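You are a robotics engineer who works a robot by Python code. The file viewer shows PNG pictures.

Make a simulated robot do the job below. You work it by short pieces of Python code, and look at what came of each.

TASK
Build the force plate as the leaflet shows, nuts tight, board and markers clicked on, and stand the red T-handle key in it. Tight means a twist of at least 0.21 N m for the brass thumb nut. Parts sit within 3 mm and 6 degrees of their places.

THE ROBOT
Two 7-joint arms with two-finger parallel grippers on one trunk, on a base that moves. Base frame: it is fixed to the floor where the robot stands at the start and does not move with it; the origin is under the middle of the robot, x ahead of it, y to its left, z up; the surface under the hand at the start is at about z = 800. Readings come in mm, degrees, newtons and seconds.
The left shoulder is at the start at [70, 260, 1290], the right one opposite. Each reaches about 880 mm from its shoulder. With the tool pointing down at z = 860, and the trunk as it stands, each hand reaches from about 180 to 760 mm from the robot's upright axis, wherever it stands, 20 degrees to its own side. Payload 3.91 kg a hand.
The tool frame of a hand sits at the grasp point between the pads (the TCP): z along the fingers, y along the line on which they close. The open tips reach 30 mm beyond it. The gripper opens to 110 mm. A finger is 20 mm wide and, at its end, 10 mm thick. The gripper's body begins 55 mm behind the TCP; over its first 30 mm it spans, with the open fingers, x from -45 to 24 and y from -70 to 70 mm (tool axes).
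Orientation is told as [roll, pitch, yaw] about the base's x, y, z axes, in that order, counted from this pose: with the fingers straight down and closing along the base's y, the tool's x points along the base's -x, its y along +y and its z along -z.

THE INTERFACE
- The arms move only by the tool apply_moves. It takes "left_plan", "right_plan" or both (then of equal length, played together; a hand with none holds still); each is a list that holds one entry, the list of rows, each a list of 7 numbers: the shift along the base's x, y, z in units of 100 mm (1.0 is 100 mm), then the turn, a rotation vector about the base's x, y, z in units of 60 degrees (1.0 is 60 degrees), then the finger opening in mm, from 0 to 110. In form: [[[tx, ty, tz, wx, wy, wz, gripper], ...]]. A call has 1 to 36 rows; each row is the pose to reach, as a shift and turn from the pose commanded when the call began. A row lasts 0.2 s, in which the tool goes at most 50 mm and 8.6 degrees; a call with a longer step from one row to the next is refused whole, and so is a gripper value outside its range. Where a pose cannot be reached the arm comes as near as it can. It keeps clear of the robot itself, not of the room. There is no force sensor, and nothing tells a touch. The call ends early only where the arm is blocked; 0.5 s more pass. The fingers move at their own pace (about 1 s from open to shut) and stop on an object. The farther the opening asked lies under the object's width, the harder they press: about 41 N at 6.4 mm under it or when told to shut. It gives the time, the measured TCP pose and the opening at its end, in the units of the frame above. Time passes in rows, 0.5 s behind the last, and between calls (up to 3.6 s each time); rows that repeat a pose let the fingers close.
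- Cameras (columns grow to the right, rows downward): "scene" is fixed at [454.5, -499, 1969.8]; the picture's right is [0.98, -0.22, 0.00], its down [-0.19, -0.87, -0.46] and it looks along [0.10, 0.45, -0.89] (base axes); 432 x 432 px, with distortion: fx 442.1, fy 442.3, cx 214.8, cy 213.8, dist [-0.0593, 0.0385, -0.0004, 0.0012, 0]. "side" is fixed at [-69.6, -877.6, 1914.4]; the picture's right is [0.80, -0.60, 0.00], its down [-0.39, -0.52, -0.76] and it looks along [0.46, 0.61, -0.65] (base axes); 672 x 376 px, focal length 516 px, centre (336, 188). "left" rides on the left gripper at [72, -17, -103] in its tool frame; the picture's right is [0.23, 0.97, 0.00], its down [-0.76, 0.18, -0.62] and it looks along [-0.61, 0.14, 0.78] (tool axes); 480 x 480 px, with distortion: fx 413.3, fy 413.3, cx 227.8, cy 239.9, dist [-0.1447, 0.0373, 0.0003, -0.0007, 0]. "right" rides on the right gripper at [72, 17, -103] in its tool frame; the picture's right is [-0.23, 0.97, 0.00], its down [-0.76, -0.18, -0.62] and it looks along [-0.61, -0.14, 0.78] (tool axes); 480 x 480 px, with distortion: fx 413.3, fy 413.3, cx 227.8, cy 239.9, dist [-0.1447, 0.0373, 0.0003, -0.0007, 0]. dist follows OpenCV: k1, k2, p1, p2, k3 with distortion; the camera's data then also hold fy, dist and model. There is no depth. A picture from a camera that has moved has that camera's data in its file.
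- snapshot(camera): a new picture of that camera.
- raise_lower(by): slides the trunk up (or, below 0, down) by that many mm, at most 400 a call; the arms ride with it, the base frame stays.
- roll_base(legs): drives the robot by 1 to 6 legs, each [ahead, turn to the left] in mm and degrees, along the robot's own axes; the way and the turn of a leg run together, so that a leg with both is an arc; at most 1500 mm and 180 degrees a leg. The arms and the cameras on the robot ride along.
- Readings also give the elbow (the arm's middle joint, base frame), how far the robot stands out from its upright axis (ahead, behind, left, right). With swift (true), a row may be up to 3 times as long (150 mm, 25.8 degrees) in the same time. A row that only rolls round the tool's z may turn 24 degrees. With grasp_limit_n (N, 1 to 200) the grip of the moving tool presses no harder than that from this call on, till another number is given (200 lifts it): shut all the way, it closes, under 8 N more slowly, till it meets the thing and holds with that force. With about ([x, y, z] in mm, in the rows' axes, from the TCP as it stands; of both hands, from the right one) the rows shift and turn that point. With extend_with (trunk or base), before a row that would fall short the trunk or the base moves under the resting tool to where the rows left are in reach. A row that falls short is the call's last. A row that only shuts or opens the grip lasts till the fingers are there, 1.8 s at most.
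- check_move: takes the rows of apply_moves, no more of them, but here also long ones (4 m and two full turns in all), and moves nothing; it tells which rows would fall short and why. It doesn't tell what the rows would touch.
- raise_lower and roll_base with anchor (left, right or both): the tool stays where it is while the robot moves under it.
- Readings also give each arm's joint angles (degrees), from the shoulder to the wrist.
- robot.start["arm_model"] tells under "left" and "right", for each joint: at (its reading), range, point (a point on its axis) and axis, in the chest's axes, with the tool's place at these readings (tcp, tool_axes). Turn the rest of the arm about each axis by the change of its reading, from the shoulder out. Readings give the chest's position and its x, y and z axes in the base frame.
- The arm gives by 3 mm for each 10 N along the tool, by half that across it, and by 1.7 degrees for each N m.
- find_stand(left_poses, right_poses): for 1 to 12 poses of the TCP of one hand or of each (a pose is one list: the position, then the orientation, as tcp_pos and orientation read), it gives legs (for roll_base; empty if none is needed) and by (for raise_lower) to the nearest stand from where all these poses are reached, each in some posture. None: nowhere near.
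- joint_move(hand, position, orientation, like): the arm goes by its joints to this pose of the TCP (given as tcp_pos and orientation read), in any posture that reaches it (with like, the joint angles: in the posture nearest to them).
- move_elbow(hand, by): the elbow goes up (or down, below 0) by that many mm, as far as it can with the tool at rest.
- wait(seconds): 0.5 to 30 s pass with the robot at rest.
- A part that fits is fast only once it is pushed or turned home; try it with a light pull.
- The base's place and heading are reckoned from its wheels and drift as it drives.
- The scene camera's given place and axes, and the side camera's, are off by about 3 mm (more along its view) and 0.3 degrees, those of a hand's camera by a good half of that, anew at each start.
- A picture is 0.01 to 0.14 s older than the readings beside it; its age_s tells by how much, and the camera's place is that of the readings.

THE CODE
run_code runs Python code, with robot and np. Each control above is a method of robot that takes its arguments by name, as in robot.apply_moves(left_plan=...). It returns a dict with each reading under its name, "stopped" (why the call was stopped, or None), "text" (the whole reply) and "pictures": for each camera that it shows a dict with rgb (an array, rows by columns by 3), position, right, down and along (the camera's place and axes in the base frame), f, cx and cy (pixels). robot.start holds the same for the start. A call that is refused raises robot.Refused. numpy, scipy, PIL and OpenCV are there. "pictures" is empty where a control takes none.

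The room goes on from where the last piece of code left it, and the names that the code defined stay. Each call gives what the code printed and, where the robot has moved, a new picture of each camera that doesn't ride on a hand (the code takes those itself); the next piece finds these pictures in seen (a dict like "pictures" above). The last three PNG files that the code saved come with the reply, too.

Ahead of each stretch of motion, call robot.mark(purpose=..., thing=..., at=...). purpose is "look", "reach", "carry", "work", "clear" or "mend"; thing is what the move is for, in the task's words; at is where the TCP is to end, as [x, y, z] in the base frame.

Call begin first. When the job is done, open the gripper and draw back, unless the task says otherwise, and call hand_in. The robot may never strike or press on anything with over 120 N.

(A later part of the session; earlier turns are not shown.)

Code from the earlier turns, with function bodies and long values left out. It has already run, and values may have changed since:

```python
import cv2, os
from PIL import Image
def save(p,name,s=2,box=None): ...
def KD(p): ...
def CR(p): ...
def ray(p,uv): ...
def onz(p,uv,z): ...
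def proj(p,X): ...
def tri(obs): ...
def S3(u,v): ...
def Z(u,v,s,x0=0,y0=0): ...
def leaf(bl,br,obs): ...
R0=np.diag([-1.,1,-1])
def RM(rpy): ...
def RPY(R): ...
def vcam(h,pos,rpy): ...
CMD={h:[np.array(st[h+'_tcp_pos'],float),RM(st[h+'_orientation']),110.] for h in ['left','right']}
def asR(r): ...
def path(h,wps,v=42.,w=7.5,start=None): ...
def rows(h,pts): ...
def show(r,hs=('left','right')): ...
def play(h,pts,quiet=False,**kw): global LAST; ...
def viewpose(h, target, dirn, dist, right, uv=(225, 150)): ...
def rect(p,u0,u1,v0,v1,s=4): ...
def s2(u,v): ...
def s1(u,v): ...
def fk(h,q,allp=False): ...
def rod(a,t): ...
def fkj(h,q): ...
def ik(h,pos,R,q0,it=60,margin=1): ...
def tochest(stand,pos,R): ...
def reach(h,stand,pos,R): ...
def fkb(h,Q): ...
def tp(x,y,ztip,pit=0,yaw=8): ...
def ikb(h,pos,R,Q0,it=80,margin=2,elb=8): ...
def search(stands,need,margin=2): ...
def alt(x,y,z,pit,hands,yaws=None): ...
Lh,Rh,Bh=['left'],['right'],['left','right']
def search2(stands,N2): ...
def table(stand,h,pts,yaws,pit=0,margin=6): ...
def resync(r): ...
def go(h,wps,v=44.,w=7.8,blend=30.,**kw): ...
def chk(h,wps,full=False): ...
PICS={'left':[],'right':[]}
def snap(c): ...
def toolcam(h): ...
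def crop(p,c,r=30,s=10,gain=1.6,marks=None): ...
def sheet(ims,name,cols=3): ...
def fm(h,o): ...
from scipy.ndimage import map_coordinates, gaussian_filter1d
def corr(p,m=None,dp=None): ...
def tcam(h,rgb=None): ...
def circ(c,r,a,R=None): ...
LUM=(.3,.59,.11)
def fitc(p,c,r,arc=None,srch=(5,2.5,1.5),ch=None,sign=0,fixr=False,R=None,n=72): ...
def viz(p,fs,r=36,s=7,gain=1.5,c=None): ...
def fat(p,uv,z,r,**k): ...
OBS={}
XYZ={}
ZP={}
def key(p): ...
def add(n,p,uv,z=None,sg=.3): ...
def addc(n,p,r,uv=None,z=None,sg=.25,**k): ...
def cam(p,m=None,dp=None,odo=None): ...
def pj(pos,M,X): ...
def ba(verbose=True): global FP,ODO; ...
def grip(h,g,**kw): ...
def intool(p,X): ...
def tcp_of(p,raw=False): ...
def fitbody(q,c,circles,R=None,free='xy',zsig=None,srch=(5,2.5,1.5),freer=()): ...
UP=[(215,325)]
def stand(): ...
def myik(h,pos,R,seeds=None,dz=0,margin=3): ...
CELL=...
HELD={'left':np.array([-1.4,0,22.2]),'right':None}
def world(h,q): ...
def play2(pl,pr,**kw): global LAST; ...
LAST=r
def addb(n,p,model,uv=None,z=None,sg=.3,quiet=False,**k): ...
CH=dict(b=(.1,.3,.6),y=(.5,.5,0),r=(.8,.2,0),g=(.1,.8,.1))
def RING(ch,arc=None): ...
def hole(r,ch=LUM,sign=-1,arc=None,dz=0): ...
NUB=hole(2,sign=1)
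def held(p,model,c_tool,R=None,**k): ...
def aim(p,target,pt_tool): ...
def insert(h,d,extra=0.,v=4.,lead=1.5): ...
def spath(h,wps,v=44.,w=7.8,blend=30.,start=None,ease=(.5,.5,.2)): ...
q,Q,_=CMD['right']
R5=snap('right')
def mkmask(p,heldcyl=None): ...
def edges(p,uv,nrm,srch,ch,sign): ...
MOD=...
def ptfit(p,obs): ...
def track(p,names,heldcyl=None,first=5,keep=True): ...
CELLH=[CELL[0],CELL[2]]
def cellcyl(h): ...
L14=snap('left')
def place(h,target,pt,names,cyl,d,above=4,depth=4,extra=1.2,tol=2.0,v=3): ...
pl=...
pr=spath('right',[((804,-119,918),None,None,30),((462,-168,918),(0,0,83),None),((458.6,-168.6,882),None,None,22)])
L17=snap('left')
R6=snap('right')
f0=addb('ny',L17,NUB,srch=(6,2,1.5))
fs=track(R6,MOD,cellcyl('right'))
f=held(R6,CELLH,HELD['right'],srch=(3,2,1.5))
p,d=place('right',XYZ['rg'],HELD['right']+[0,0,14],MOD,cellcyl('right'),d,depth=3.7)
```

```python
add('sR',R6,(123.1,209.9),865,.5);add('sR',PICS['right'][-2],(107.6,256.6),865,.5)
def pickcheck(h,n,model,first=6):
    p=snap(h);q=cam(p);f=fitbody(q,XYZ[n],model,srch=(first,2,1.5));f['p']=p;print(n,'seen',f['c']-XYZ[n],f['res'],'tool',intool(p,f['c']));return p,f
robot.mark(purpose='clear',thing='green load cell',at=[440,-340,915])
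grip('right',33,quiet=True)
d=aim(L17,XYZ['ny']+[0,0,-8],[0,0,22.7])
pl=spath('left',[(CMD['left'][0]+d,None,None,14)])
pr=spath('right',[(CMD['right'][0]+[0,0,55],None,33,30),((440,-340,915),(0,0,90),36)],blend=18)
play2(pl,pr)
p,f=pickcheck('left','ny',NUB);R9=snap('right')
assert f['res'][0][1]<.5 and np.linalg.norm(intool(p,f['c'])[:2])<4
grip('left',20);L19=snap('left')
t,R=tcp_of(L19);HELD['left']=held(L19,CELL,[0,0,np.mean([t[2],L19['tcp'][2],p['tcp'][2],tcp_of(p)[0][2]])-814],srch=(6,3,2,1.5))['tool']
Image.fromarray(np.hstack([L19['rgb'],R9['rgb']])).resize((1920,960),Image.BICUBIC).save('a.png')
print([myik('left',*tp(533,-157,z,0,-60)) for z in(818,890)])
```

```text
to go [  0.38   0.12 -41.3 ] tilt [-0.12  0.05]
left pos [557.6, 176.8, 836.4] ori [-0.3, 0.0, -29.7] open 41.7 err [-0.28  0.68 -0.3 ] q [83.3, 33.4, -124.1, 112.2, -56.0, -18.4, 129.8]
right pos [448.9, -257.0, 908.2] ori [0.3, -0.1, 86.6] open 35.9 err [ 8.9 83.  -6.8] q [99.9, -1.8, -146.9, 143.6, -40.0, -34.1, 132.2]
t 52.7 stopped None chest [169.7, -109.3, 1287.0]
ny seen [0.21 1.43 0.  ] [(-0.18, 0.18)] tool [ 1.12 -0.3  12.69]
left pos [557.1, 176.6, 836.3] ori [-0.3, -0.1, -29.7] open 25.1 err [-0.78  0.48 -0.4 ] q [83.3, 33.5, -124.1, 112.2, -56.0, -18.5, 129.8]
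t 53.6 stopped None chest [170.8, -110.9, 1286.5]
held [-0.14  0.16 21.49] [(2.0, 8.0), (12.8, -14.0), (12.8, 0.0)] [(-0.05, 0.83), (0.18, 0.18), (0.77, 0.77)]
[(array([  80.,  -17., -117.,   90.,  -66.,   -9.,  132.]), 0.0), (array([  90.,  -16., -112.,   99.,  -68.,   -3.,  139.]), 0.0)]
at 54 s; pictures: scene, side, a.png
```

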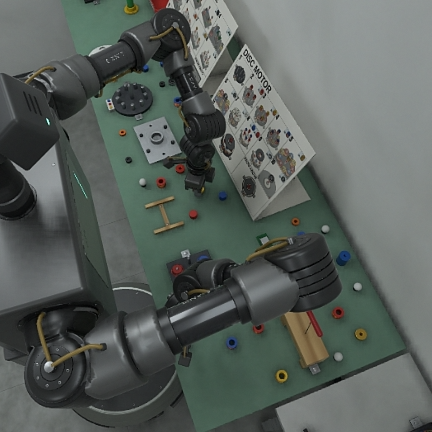

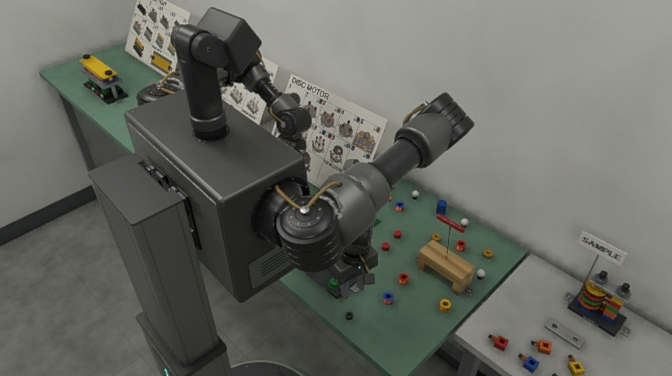

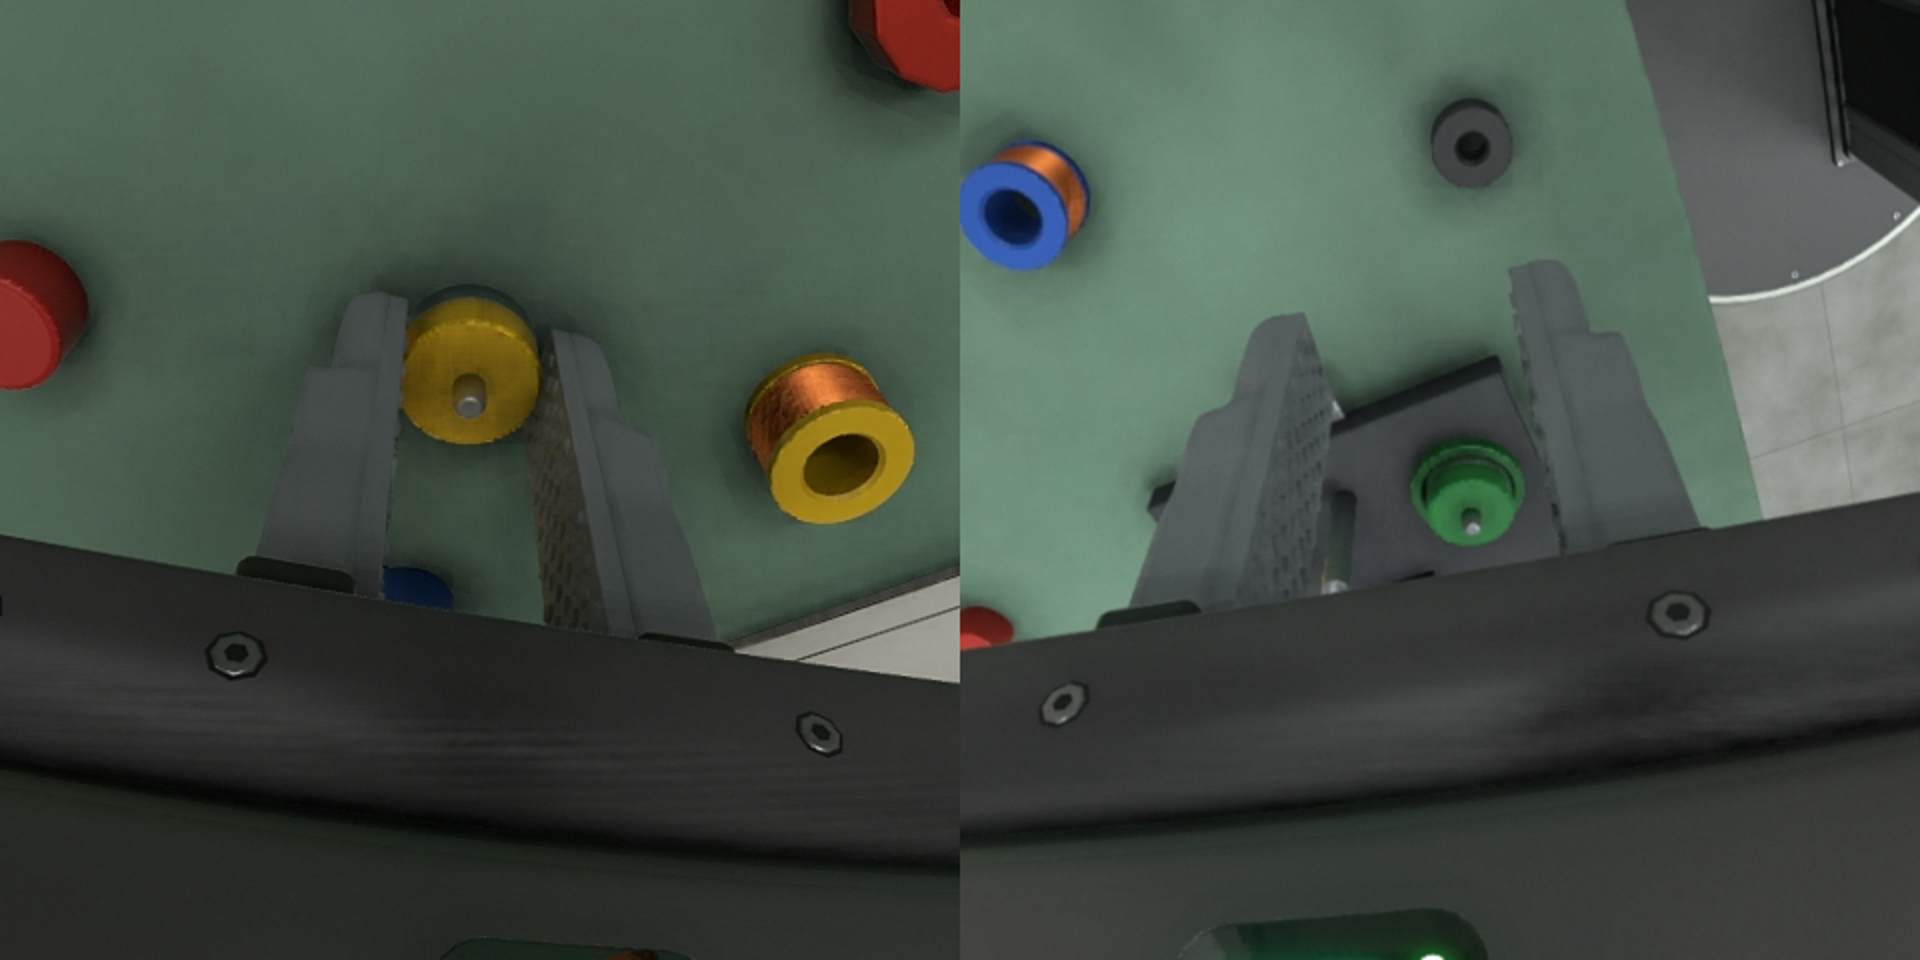

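```python
print(LAST['text'])
for dz in(50,80):
    print(dz,'R',[myik('right',*tp(*a),dz=dz) for a in[(450,-350,880,0,90),(432,-266,802,0,90),(432,-266,850,0,90),(458,-168,880,0,90),(705,-30,802,0,8)]])
    print(dz,'L',[myik('left',*tp(*a),dz=dz) for a in[(533,-157,818,0,-60),(408,737,802,0,45),(516,638,802,0,20),(361,333,860,0,-30),(354,446,860,0,0),(463,407,810,0,8)]])
for dy in (0,-.4,-.8): print(robot.check_move(right_plan=[[[0,dy,0,0,0,0,36]]])['text'])
```

```text
clock: 53.6
left_tcp_pos: [557.1, 176.6, 836.3]
left_orientation: [-0.3, -0.1, -29.7]
left_opening: 25.1
left_joint angles: [83.3, 33.5, -124.1, 112.2, -56.0, -18.5, 129.8]
left_elbow: [525.9, 372.1, 1230.5]
right_tcp_pos: [449.2, -257.4, 907.9]
right_orientation: [0.3, -0.1, 86.6]
right_opening: 35.9
right_joint angles: [99.9, -1.9, -146.9, 143.6, -40.0, -34.1, 132.2]
right_elbow: [637.1, -302.1, 1327.4]
left joints allow a turn about the tool's z of: [300.0, -40.0]
trunk travel left (down, up): [-796.0, 144.0]
robot x, y, heading: [167.6, -108.9, 5.0]
stands out: [522.0, 284.0, 526.0, 325.0]
chest position: [170.8, -110.9, 1286.5]
chest axes: [[0.996, 0.0899, -0.0002], [-0.0899, 0.996, 0.0002], [0.0002, -0.0001, 1.0]]
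50 R [(array([  85.,   29., -142.,  141.,  -52.,  -42.,  104.]), 0.0), (array([  75.,    9., -143.,  126.,  -48.,  -43.,  113.]), 0.0), (array([  82.,    5., -144.,  135.,  -50.,  -42.,  123.]), 0.0), (array([  94.,  -12., -142.,  128.,  -42.,  -25.,  132.]), 0.0), (array([  76.,  -19., -136.,   46.,  -50.,   16.,  163.]), 0.0)]
50 L [(array([  74.,  -17., -120.,   83.,  -63.,  -12.,  126.]), 0.0), (array([  47.,   59., -134.,   14.,  -11.,   54.,  142.]), 0.0), (array([  70.,   59., -134.,   45.,  -34.,   29.,  111.]), 0.0), (array([  80.,   75., -135.,  132.,  -46.,  -35.,   98.]), 0.0), (array([  89.,   90., -136.,  117.,  -47.,  -19.,  104.]), 0.0), (array([  78.,   68., -130.,  104.,  -41.,  -16.,  124.]), 0.0)]
80 R [(array([  80.,   30., -140.,  136.,  -50.,  -43.,   98.]), 0.0), (array([  71.,   10., -144.,  121.,  -45.,  -43.,  106.]), 0.0), (array([  78.,    8., -144.,  129.,  -49.,  -42.,  117.]), 0.0), (array([  90.,  -12., -144.,  123.,  -42.,  -27.,  128.]), 0.0), (array([  67.,  -20., -125.,   30.,  -57.,   10.,  147.]), 1.8)]
80 L [(array([  70.,  -18., -122.,   78.,  -61.,  -13.,  122.]), 0.0), (array([  40.,   56., -136.,   10.,    0.,   53.,  153.]), 9.6), (array([  63.,   55., -134.,   37.,  -28.,   33.,  114.]), 0.0), (array([  75.,   72., -135.,  127.,  -38.,  -35.,   94.]), 0.0), (array([  82.,   86., -137.,  113.,  -38.,  -19.,  103.]), 0.0), (array([  73.,   65., -130.,  100.,  -36.,  -15.,  123.]), 0.0)]
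every row is in reach
right hand would fall short: row 1 (row 1: joint 3, 4 at its end (1 is at the shoulder); short by 37.0 mm and 0.0 degrees; the last pose is in reach with the trunk moved by 50.0 mm; with extend_with the robot looks for a place from which the rows are in reach)
right hand would fall short: row 1 (row 1: joint 3, 4 at its end (1 is at the shoulder); short by 77.0 mm and 0.0 degrees; the last pose is in reach with the trunk moved by 50.0 mm; with extend_with the robot looks for a place from which the rows are in reach)
at 54 s; pictures: scene, side
```

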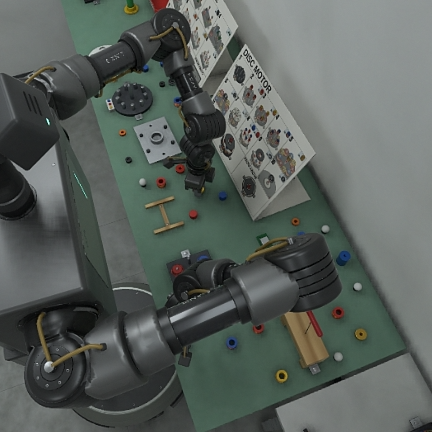

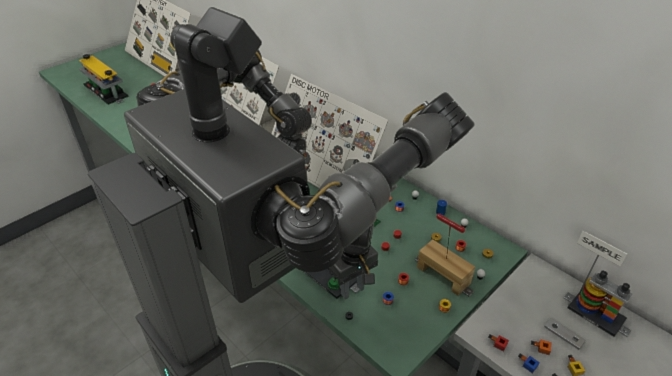

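```python
class Short(Exception): pass
def _run(plans,check=True,**kw):
    global LAST
    n=max(len(v) for v in plans.values());plans={h:v+[v[-1]]*(n-len(v)) for h,v in plans.items()}
    for i in range(0,n,36):
        a={h+'_plan':[rows(h,v[i:i+36])] for h,v in plans.items()}
        if check:
            t=robot.check_move(**a)['text']
            if 'every row is in reach' not in t: raise Short(t)
        r=robot.apply_moves(**a,**kw);LAST=r
        extra=[l for l in r['text'].split('\n') if not l.startswith(('clock','left_','right_','trunk travel','robot x','stands out','chest ','left joints allow','right joints allow'))]
        if extra: print('NOTE',extra)
        for h,v in plans.items(): e=v[i:i+36][-1];CMD[h]=[e[0].copy(),e[1].copy(),e[2]]
        if r['stopped'] or any('short' in l for l in extra):
            for h in plans: CMD[h][0]=np.array(r[h+'_tcp_pos'],float);CMD[h][1]=RM(r[h+'_orientation'])
            show(r,tuple(plans));raise Short(str(r['stopped'])+str(extra))
    return r
def play(h,pts,quiet=False,**kw):
    r=_run({h:pts},**kw)
    if not quiet: show(r,(h,))
    return r
def play2(pl,pr,**kw):
    r=_run({'left':pl,'right':pr},**kw);show(r);return r
def trunk(by):
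    global LAST
    r=robot.raise_lower(by=by);LAST=r
    for h in Bh: CMD[h][0]=CMD[h][0]+[0,0,by]
    show(r);return r
CMD['right']=[np.array([449.1,-257.2,908.]),RM((0.3,-.1,86.6)),36]
XYZ['b4']=onz(cam(R9),Z(512,147,2),810)
f=addb('b4',R9,hole(10,sign=0),srch=(3,2,1.5),freer=[(0,'r')]);f2=addb('bc2',R9,hole(7.3,(0,0,1),-1),srch=(4,2,1.5));addb('rg',R9,RING(CH['g'],[(180,360)]),srch=(3,2,1.5),sg=.5)
Image.fromarray(viz(R9,f,36,12,1.8)).save('b.png')
robot.mark(purpose='carry',thing='yellow load cell',at=[533,-157,882])
trunk(50)
pl=spath('left',[((555,150,920),None,None),((534,-155,920),(0,0,-60),None),((533.5,-157,882),None,None,22)])
pr=spath('right',[((450,-350,885),(0,0,90),None)])
play2(pl,pr)
L20=snap('left');R10=snap('right')
fs=track(L20,MOD,cellcyl('left'));f=held(L20,CELLH,HELD['left'],srch=(3,2,1.5))
d=aim(L20,XYZ['ry']+[0,0,4],HELD['left']+[0,0,14])
sheet([viz(L20,[f]+fs,240,2,1.5,c=(240,240)),crop(R10,(240,240),240,2,1.2)],'a.png',2)
```

```text
b4 ('right', 8) [ 430.3  -265.26  810.  ] [(9.91, 0.0)] [(-0.02, 0.2)]
bc2 ('right', 8) [ 543.27 -286.48  818.46] [(7.3, 0.0)] [(0.05, 0.1)]
rg ('right', 8) [ 457.24 -167.4   816.68] [(17.4, 0.0)] [(0.01, 0.11)]
left pos [556.2, 175.6, 885.5] ori [-0.3, 0.0, -29.7] open 25.0 err [-1.68 -0.52 -1.2 ] q [83.4, 33.4, -124.2, 112.2, -55.9, -18.4, 129.8]
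right pos [449.1, -256.1, 957.8] ori [0.3, 0.0, 86.6] open 35.9 err [ 0.   1.1 -0.2] q [99.9, -2.0, -147.0, 143.5, -39.9, -34.2, 132.2]
t 54.9 stopped None chest [171.0, -109.5, 1336.6]
left pos [531.6, -158.4, 878.4] ori [-0.3, -0.1, -60.1] open 25.0 err [-1.9 -1.4 -3.6] q [76.9, -16.3, -116.6, 87.7, -66.3, -11.5, 129.5]
right pos [450.3, -349.2, 887.0] ori [-0.2, 0.1, 90.0] open 35.9 err [0.3 0.8 2. ] q [79.7, 31.5, -137.3, 137.0, -54.9, -42.9, 100.5]
t 57.6 stopped None chest [170.4, -110.5, 1336.3]
track ('left', 19) dp [-0.44  0.95  0.34  0.01  0.01  0.  ] {'ry': [-0.2, -0.3], 'rg': [-0.1, 0.1], 'p2': [0.2, -0.0]}
held [-0.5  -0.17 21.49] [(2.0, 8.0), (12.8, 0.0)] [(-0.62, 0.84), (0.1, 0.34)]
to go [  2.19  -0.29 -23.68] tilt [-0.06 -0.11]
at 58 s; pictures: scene, side, b.png, a.png
```

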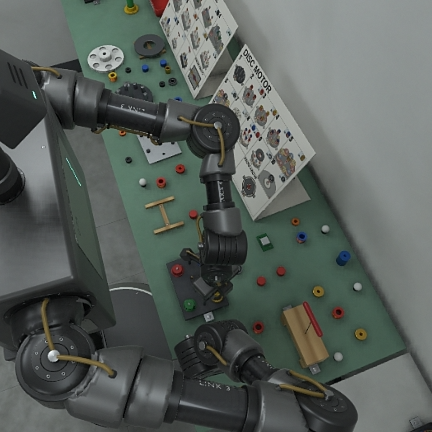

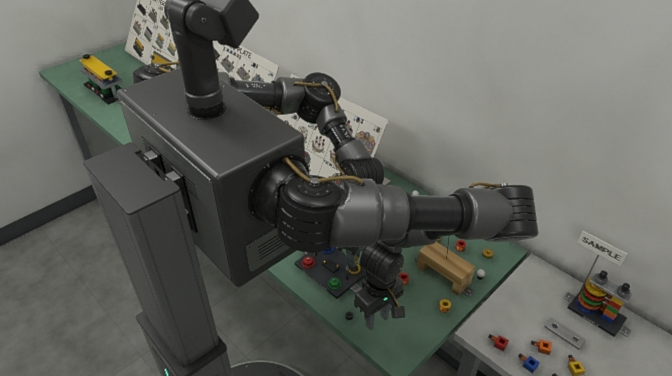

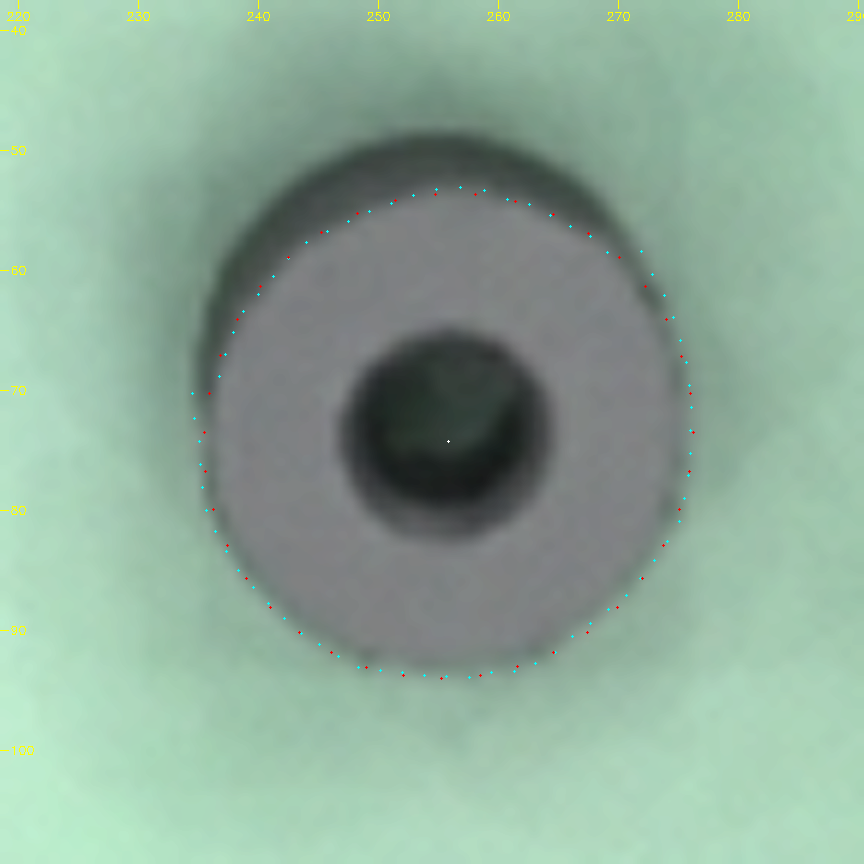

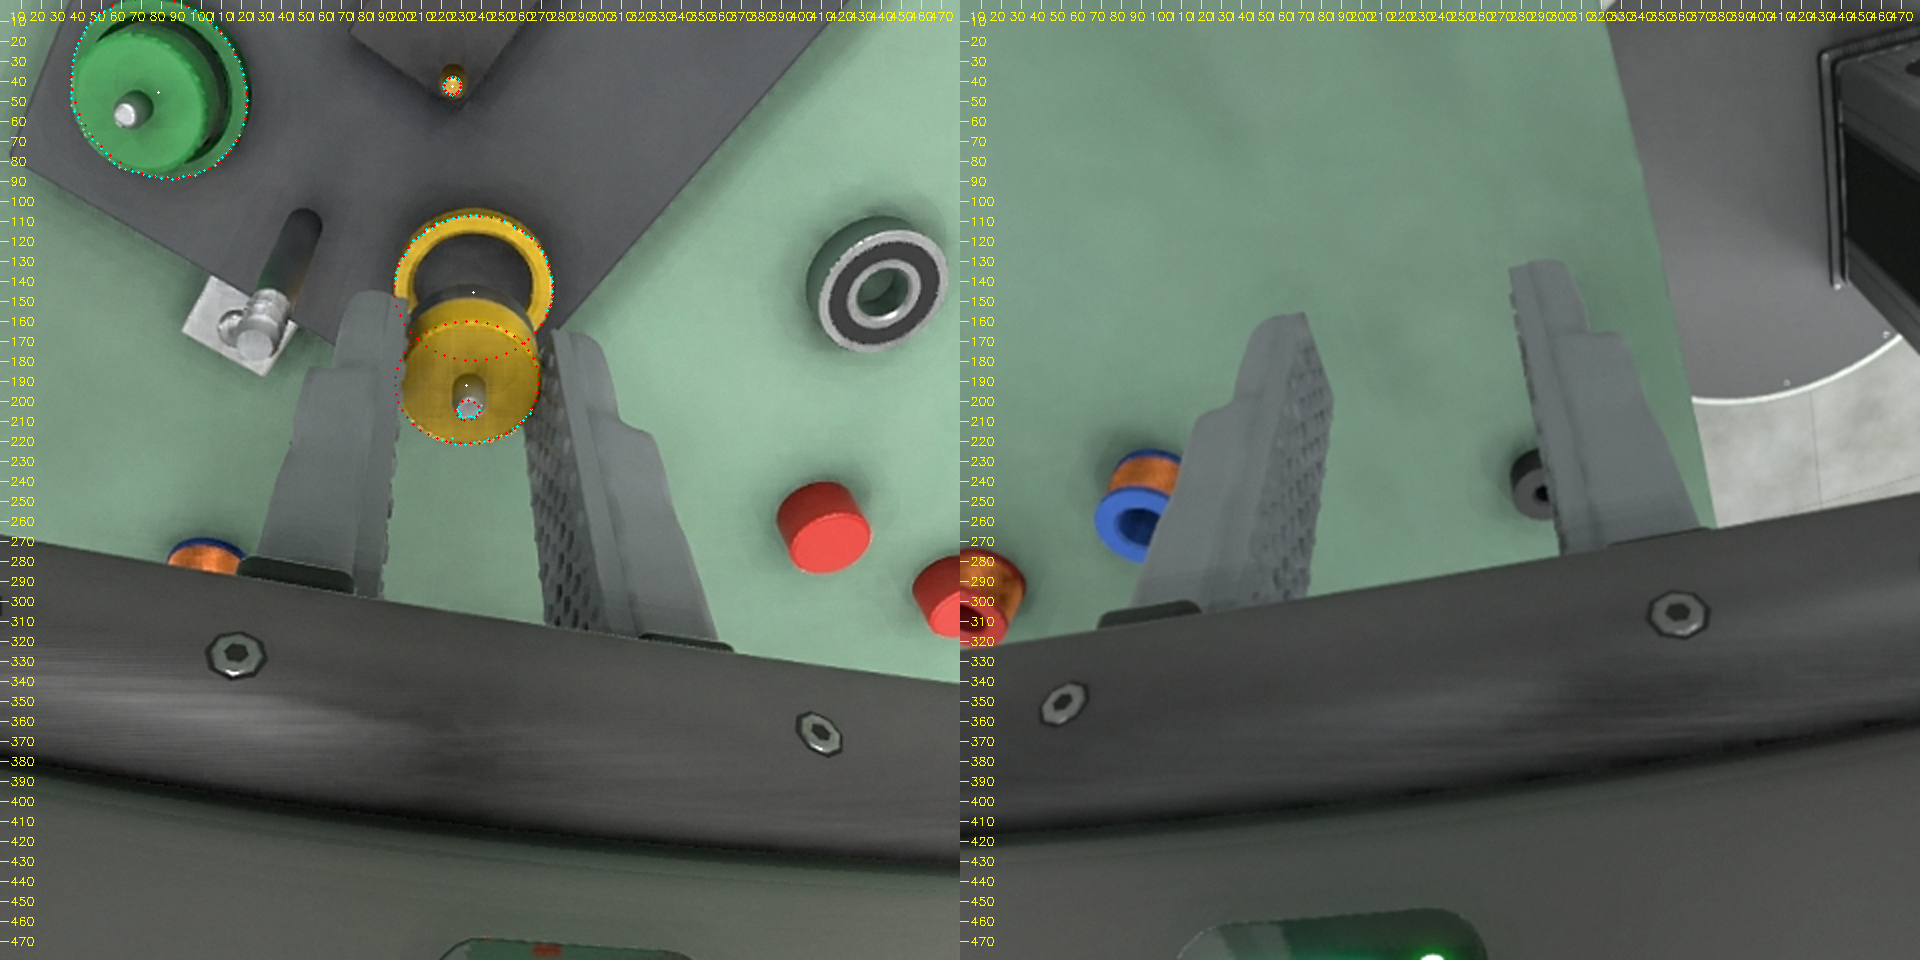

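```python
HELD['left']=np.array([-.35,0,21.5])
d=aim(L20,XYZ['ry']+[0,0,4.5],HELD['left']+[0,0,14])
p,d=place('left',XYZ['ry'],HELD['left']+[0,0,14],MOD,cellcyl('left'),d,depth=3.7)
```

```text
to go [  2.22  -0.03 -23.18] tilt [-0.06 -0.11]
left pos [533.4, -156.8, 858.0] ori [-0.2, -0.2, -59.7] open 25.0 err [-2.32  0.23 -0.82] q [74.5, -16.7, -118.4, 84.2, -64.6, -12.3, 126.7]
t 58.6 stopped None chest [171.0, -110.0, 1336.6]
  skip rg [0.43 0.24 0.  ] [(-0.11, 0.59)]
track ('left', 20) dp [-0.43  1.03 -0.03  0.01  0.   -0.  ] {'ry': [-0.2, 0.2], 'p2': [0.0, -0.1]}
to go [-0.6   0.27 -8.92] tilt [-0.07 -0.19]
left pos [532.4, -156.7, 846.5] ori [-0.4, -0.4, -59.9] open 25.0 err [-2.73  0.06 -2.21] q [71.6, -15.7, -116.4, 82.3, -66.3, -14.7, 124.0]
t 59.9 stopped None chest [171.1, -110.3, 1336.6]
track ('left', 21) dp [-1.11  0.76  0.25 -0.    0.01  0.01] {'rg': [-0.0, 0.1], 'p2': [0.0, -0.1]}
to go [-0.2  -0.29 -0.91] tilt [-0.2  -0.31]
at 60 s; pictures: scene, side, a.png
```

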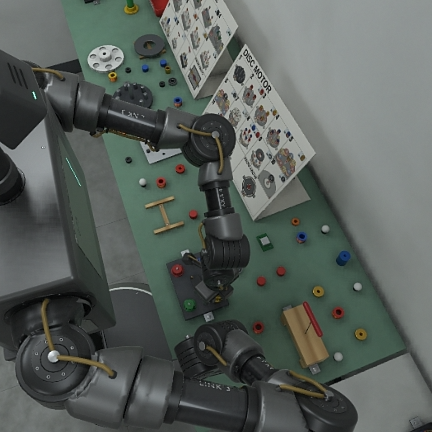

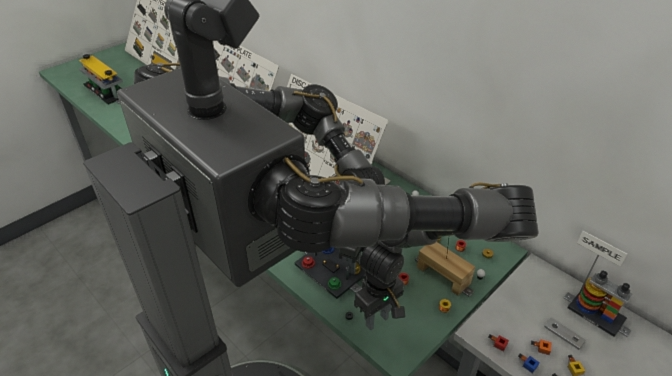

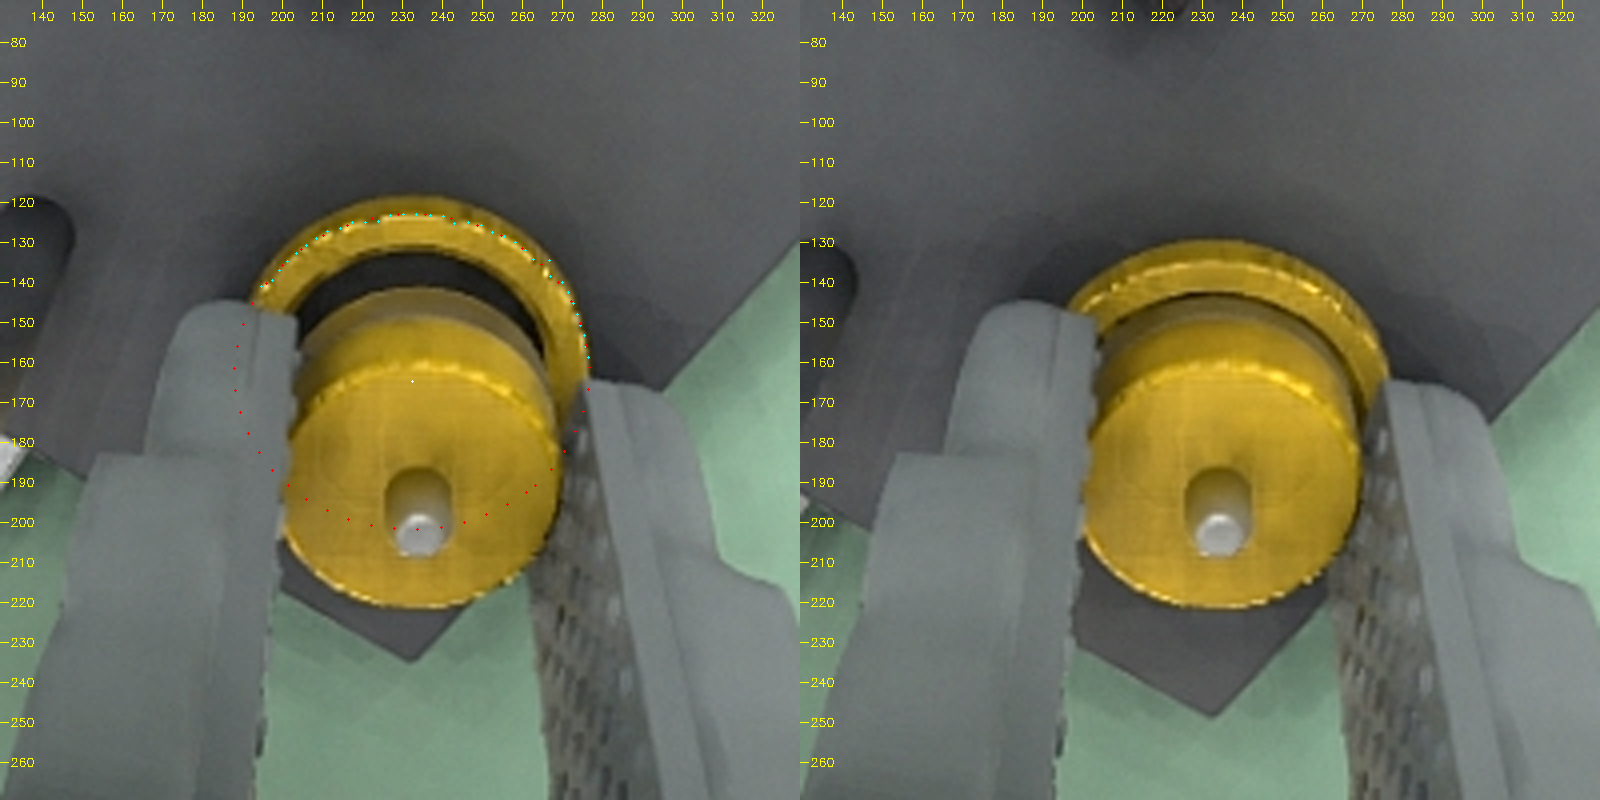

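```python
robot.mark(purpose='clear',thing='yellow load cell',at=(CMD['left'][0]+[0,0,60]).tolist())
grip('left',33,quiet=True)
robot.mark(purpose='reach',thing='black bumpers',at=[430.3,-265.3,868])
pl=spath('left',[(CMD['left'][0]+[0,0,70],None,33,30),((368,328,905),(0,0,-25),36),((362,333,872),None,36,25)],blend=18)
pr=spath('right',[((431,-266,887),None,36,20),((430.3,-265.3,866),None,36,12)])
pr=[(CMD['right'][0],CMD['right'][1],36)]*4+pr
play2(pl,pr)
L23=snap('left');R11=snap('right')
BH=hole(4.25,sign=-1)
f1=addb('b4',R11,BH,srch=(6,2,1.5),freer=[(0,'r')]);addb('b4',R9,BH,srch=(3,2,1.5),freer=[(0,'r')])
XYZ['b3']=np.array([361,333,810.]);f2=addb('b3',L23,hole(10,sign=-1),srch=(12,6,2))
sheet([viz(L23,f2,240,2,1.5,c=(240,240)),viz(R11,f1,240,2,1.3,c=(240,240))],'a.png',2)
```

```text
left pos [360.1, 333.5, 871.7] ori [-0.3, 0.0, -24.9] open 35.8 err [-1.9  0.5 -0.3] q [67.6, 75.5, -121.7, 129.0, -46.5, -34.9, 100.7]
right pos [429.9, -263.4, 866.2] ori [-0.2, 0.2, 90.0] open 35.9 err [-0.4  1.9  0.2] q [72.0, 14.1, -129.9, 132.8, -67.5, -42.3, 121.6]
t 64.8 stopped None chest [169.6, -108.9, 1334.8]
b4 ('right', 10) [ 430.57 -267.21  810.  ] [(4.23, 0.0)] [(0.0, 0.07)]
b4 ('right', 8) [ 430.33 -265.45  810.  ] [(4.25, 0.0)] [(-0.0, 0.05)]
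b3 ('left', 22) [358.61 336.99 810.  ] [(10.0, 0.0)] [(-0.03, 0.12)]
at 65 s; pictures: scene, side, a.png
```

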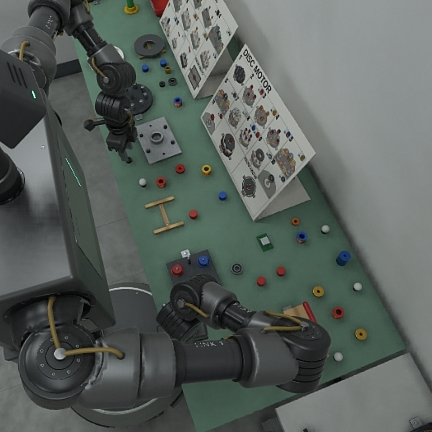

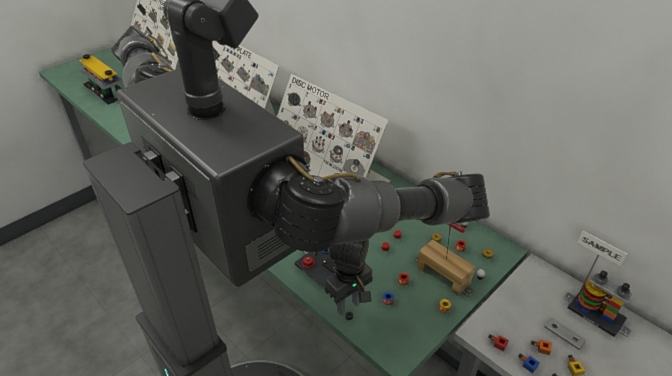

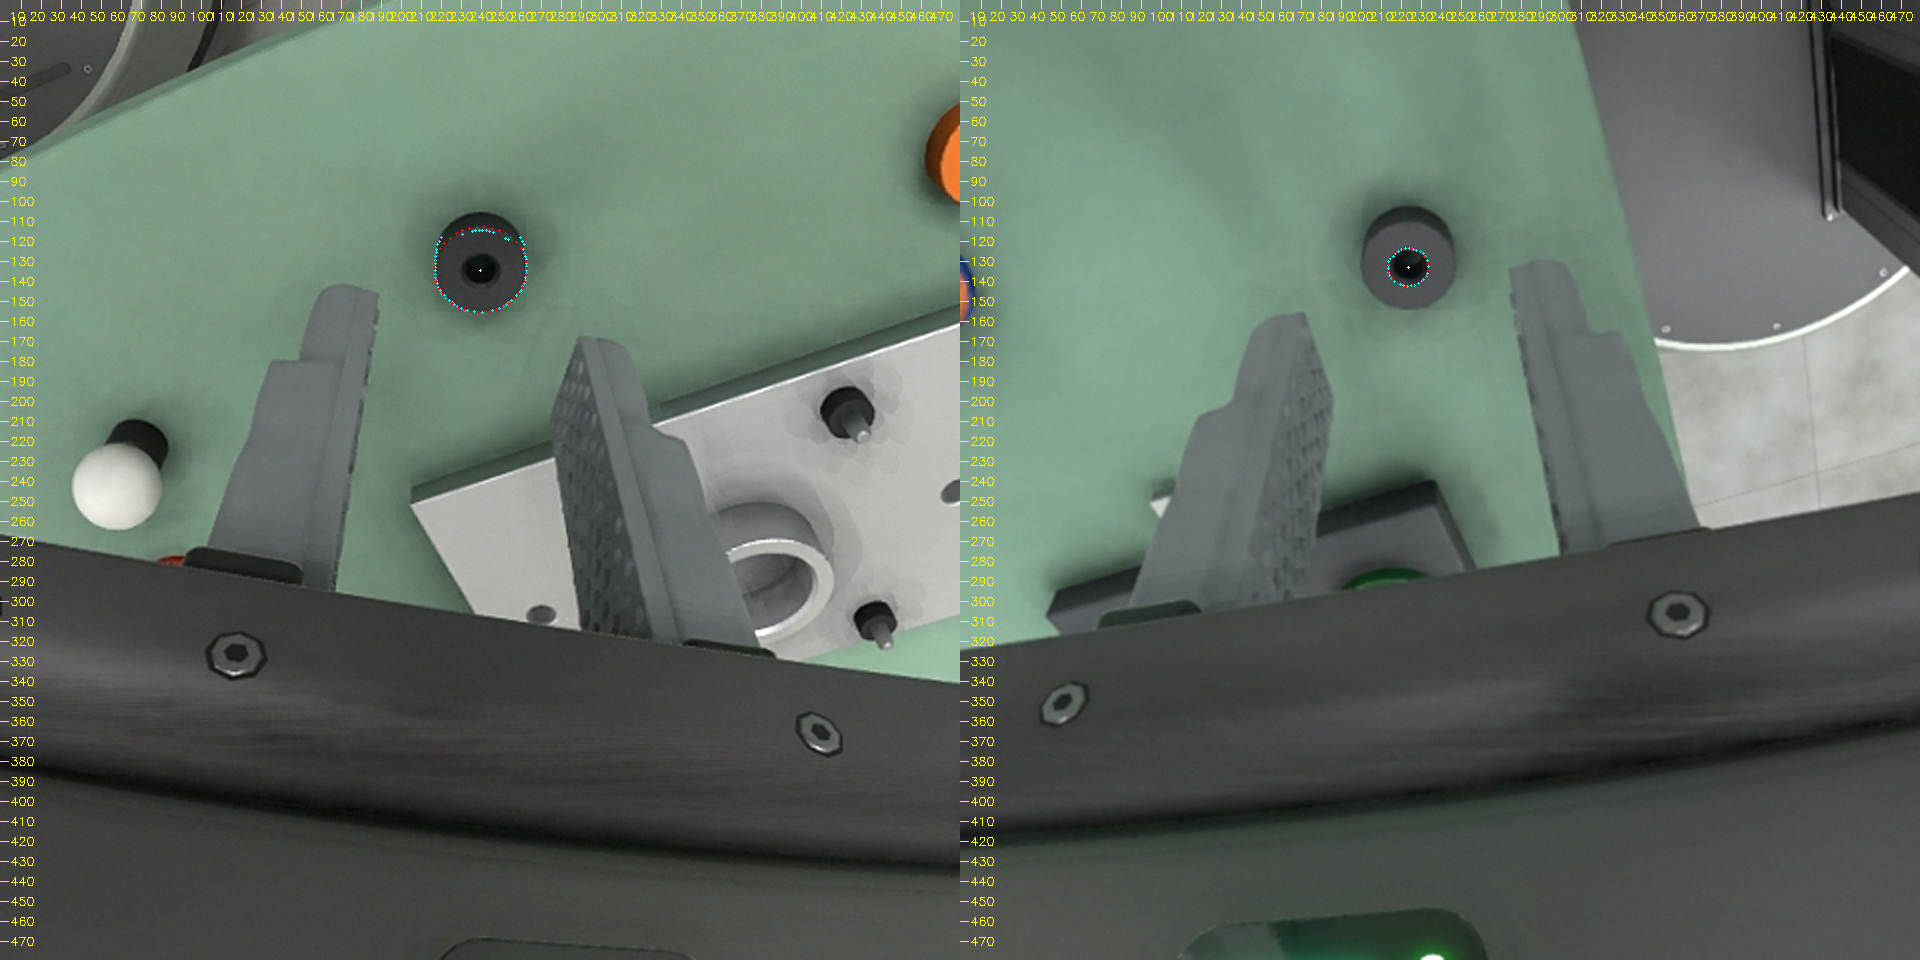

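```python
BUMP=[dict(r=4.25,dz=0,sign=-1),dict(r=10,dz=-10,arc=UP,sign=-1),dict(r=9.9,dz=0,arc=[(20,130)],sign=-1)]
f2=addb('b3',L23,BUMP,srch=(3,2,1.5),freer=[(1,'dz'),(2,'r')]);f1=addb('b4',R11,BUMP,srch=(3,2,1.5),freer=[(1,'dz'),(2,'r')])
dl=aim(L23,f2['c'],[0,0,23.3]);dr=aim(R11,f1['c'],[0,0,23.3])
XYZ['b3']=f2['c'];ZP.update(b3=(810,.8),b4=(810,.8))
play2(spath('left',[(CMD['left'][0]+dl,None,None,13)]),spath('right',[(CMD['right'][0]+dr,None,None,13)]))
pl,fl=pickcheck('left','b3',BUMP);pr,fr=pickcheck('right','b4',BUMP)
for p,f in((pl,fl),(pr,fr)): assert f['res'][0][1]<.6 and np.linalg.norm(intool(p,f['c'])[:2])<4
p,R,_=CMD['left'];q,Q,_=CMD['right'];play2([(p,R,15)],[(q,Q,15)])
L25=snap('left');R13=snap('right')
def ztool(ps,top): return np.mean([v for p in ps for v in(tcp_of(p)[0][2],p['tcp'][2])])-top
fl=held(L25,BUMP,[0,0,ztool([pl,L25],810)],srch=(6,3,2,1.5),freer=[(1,'dz'),(2,'r')]);fr=held(R13,BUMP,[0,0,ztool([pr,R13],810)],srch=(6,3,2,1.5),freer=[(1,'dz'),(2,'r')])
sheet([viz(L25,fl,60,7,2),viz(R13,fr,60,7,1.6)],'a.png',2)
```

```text
b3 ('left', 22) [363.07 332.78 810.  ] [(4.25, 0.0), (10.0, -12.82), (9.08, 0.0)] [(0.18, 0.82), (0.33, 0.77), (-0.03, 0.19)]
b4 ('right', 10) [ 430.57 -267.21  810.  ] [(4.25, 0.0), (10.0, -9.41), (9.83, 0.0)] [(-0.03, 0.08), (0.0, 0.07), (-0.02, 0.08)]
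to go [  2.14  -0.65 -40.21] tilt [-0.26  0.09]
to go [  1.42  -2.35 -33.92] tilt [-0.36  0.23]
left pos [363.4, 333.5, 830.9] ori [-0.3, 0.0, -24.9] open 35.8 err [-0.74  1.15 -0.89] q [63.8, 70.9, -125.5, 122.2, -36.8, -35.2, 96.0]
right pos [430.4, -267.1, 833.8] ori [-0.1, 0.2, 90.0] open 35.9 err [-1.32  0.55  1.72] q [65.8, 18.4, -126.5, 126.4, -66.6, -44.2, 111.5]
t 66.2 stopped None chest [169.8, -109.0, 1334.6]
b3 seen [-0.71  0.68  0.  ] [(0.87, 0.87), (-0.06, 1.54), (-0.05, 0.36)] tool [ 1.34 -0.09 21.54]
b4 seen [ 1.28 -2.09  0.  ] [(0.12, 0.14), (-0.35, 0.35), (-0.45, 0.45)] tool [ 0.17  0.49 24.64]
Traceback (most recent call last):
  File "code48", line 8, in <module>
    for p,f in((pl,fl),(pr,fr)): assert f['res'][0][1]<.6 and np.linalg.norm(intool(p,f['c'])[:2])<4
                                        ^^^^^^^^^^^^^^^^^^^^^^^^^^^^^^^^^^^^^^^^^^^^^^^^^^^^^^^^^^^^
AssertionError
at 66 s; pictures: scene, side
```

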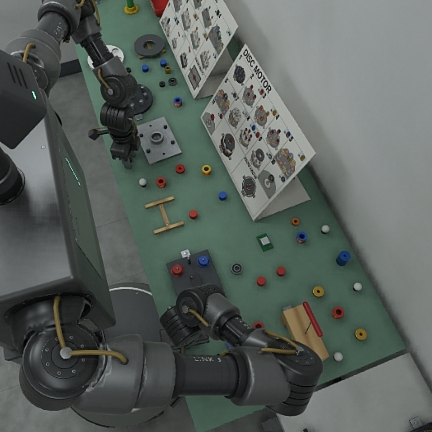

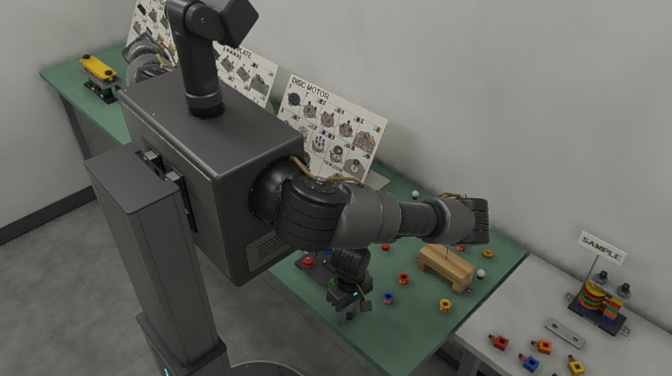

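```python
def coarse(q,c,model,rad=9,step=.5,R=None):
    R=np.eye(3) if R is None else R
    im=q['rgb'].astype(np.float32);g=np.arange(-rad,rad+.01,step);G=np.array([(a,b,0) for a in g for b in g])@R.T;sc=np.zeros(len(G))
    for k in model:
        L=cv2.GaussianBlur(im@np.array(k.get('ch',LUM) or LUM,np.float32),(0,0),.8);a=np.linspace(0,2*np.pi,48,endpoint=False);cc=np.array(c)+R@np.array([k.get('dx',0),k.get('dy',0),k['dz']])
        uv=proj(q,circ(cc,k['r'],a,R));cu=proj(q,cc);nr=(uv-cu)/np.linalg.norm(uv-cu,axis=1)[:,None];ok=np.ones(48,bool)
        if k.get('arc') is not None:
            an=np.degrees(np.arctan2(*(uv-cu).T[::-1]));ok=np.any([(an-a0)%360<=(a1-a0) for a0,a1 in k['arc']],0)
        X=circ(cc,k['r'],a,R)[ok];U=proj(q,(G[:,None]+X[None]).reshape(-1,3)).reshape(len(G),-1,2);n=nr[ok]*1.2
        s=lambda V:map_coordinates(L,[V[...,1],V[...,0]],order=1,mode='nearest')
        e=s(U-n)-s(U+n);e=np.abs(e) if k.get('sign',0)==0 else e*k['sign']
        sc+=np.tanh(e/12).mean(1)
    i=sc.argmax();return np.array(c)+G[i],sc[i]/len(model)
def find(p,c,model,rad=9,**k):
    q=cam(p);c1,s=coarse(q,c,model,rad);f=fitbody(q,c1,model,srch=(2,1.5),**k);f['p']=p;f['score']=s;f['tool']=intool(p,f['c'])
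    print('found',f['c'],'score %.2f'%s,[(round(float(k['r']),2),round(float(k['dz']),2)) for k in f['circles']],f['res'],'tool',f['tool']);return f
OBS.pop('b3');XYZ.pop('b3')
f0=find(L23,(359,337,810),BUMP,freer=[(0,'r'),(1,'dz'),(2,'r')]);fl=find(pl,f0['c'],BUMP,freer=[(0,'r'),(1,'dz'),(2,'r')]);fr=find(pr,XYZ['b4'],BUMP,freer=[(0,'r'),(1,'dz'),(2,'r')])
sheet([viz(pl,fl,90,5,2),viz(pr,fr,90,5,1.6)],'a.png',2)
```

```text
found [358.89 336.99 810.  ] score 0.86 [(4.27, 0.0), (10.0, -9.68), (9.77, 0.0)] [(-0.0, 0.08), (0.01, 0.05), (0.0, 0.1)] tool [ 3.29  2.54 63.5 ]
found [358.87 337.78 810.  ] score 0.75 [(4.35, 0.0), (10.0, -9.38), (9.74, 0.0)] [(0.01, 0.07), (-0.0, 0.1), (-0.01, 0.15)] tool [ 6.32  2.36 21.53]
found [ 431.48 -267.88  810.  ] score 0.89 [(4.28, 0.0), (10.0, -9.62), (9.72, 0.0)] [(0.01, 0.1), (-0.0, 0.04), (0.03, 0.13)] tool [ 0.18  0.53 24.64]
at 66 s; pictures: a.png
```

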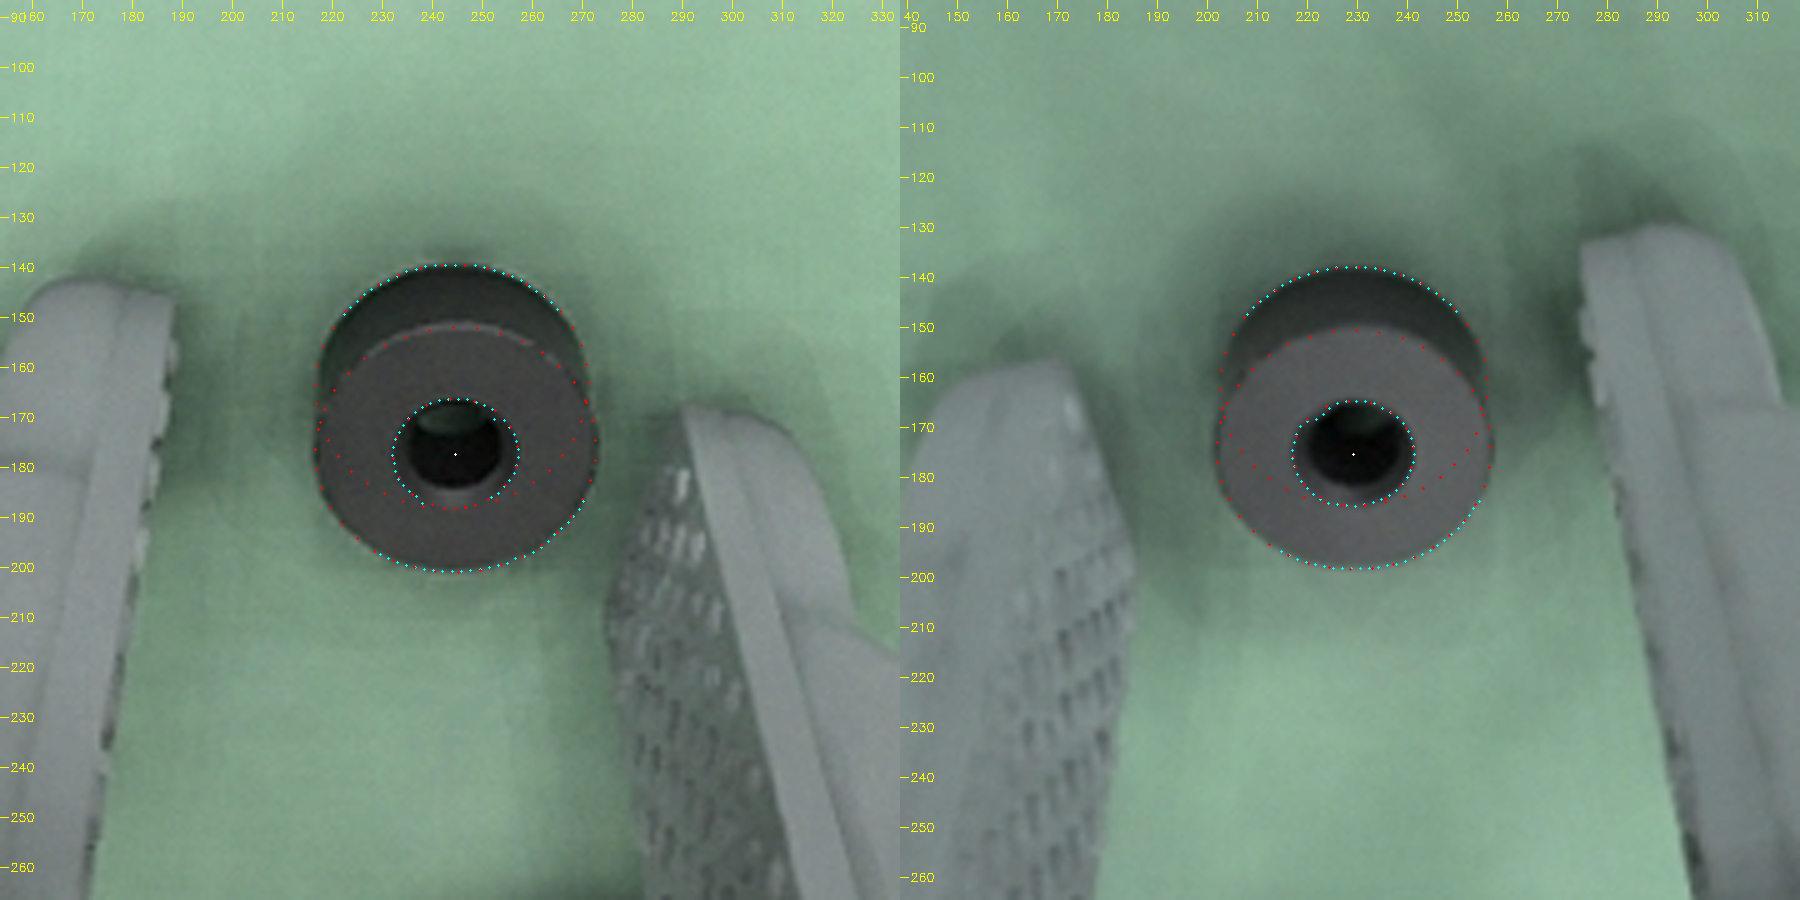

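```python
BUMP=[dict(r=4.3,dz=0,sign=-1),dict(r=10,dz=-9.5,arc=UP,sign=-1),dict(r=9.75,dz=0,arc=[(20,130)],sign=-1)]
dl=aim(pl,fl['c'],[0,0,22.8])
p,R,_=CMD['left'];q,Q,_=CMD['right']
play2([(p+dl*.7,R,36),(p+dl,R,36),(p+dl,R,15)],[(q+[0,0,-.7],Q,36),(q+[0,0,-.7],Q,36),(q+[0,0,-.7],Q,15)])
L25=snap('left');R13=snap('right')
def ztool(ps,top): return np.mean([v for p in ps for v in(tcp_of(p)[0][2],p['tcp'][2])])-top
def heldf(p,model,z,rad=5,x=0,**k):
    t,Rt=tcp_of(p);c1,s=coarse(cam(p),t+Rt@np.array([x,0,z]),model,rad,R=Rt@R0);f=held(p,model,Rt.T@(c1-t),srch=(2,1.5),**k);print('score %.2f'%s);return f
fl=heldf(L25,BUMP,ztool([L25],810));fr=heldf(R13,BUMP,ztool([R13],810))
HELD.update(left=fl['tool'],right=fr['tool'])
sheet([viz(L25,fl,60,7,2),viz(R13,fr,60,7,1.6)],'a.png',2)
```

```text
to go [-4.74  4.81  1.26] tilt [-0.21  0.  ]
left pos [357.1, 337.4, 832.4] ori [-0.3, 0.0, -24.9] open 18.1 err [-2.31  0.24 -0.65] q [60.5, 73.0, -121.2, 122.4, -37.9, -35.1, 94.3]
right pos [430.1, -267.5, 832.3] ori [-0.2, 0.2, 90.0] open 18.0 err [-1.62  0.15  0.92] q [65.8, 18.4, -126.5, 126.4, -66.5, -44.3, 111.4]
t 67.8 stopped None chest [170.2, -109.3, 1335.1]
held [-0.76  0.06 23.47] [(4.3, 0.0), (10.0, -9.5), (9.75, 0.0)] [(0.01, 0.13), (-0.1, 0.1), (-0.12, 0.16)]
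score 0.74
held [-0.12  0.05 23.55] [(4.3, 0.0), (10.0, -9.5), (9.75, 0.0)] [(-0.1, 0.11), (-0.04, 0.08), (-0.12, 0.18)]
score 0.90
at 68 s; pictures: scene, side, a.png
```

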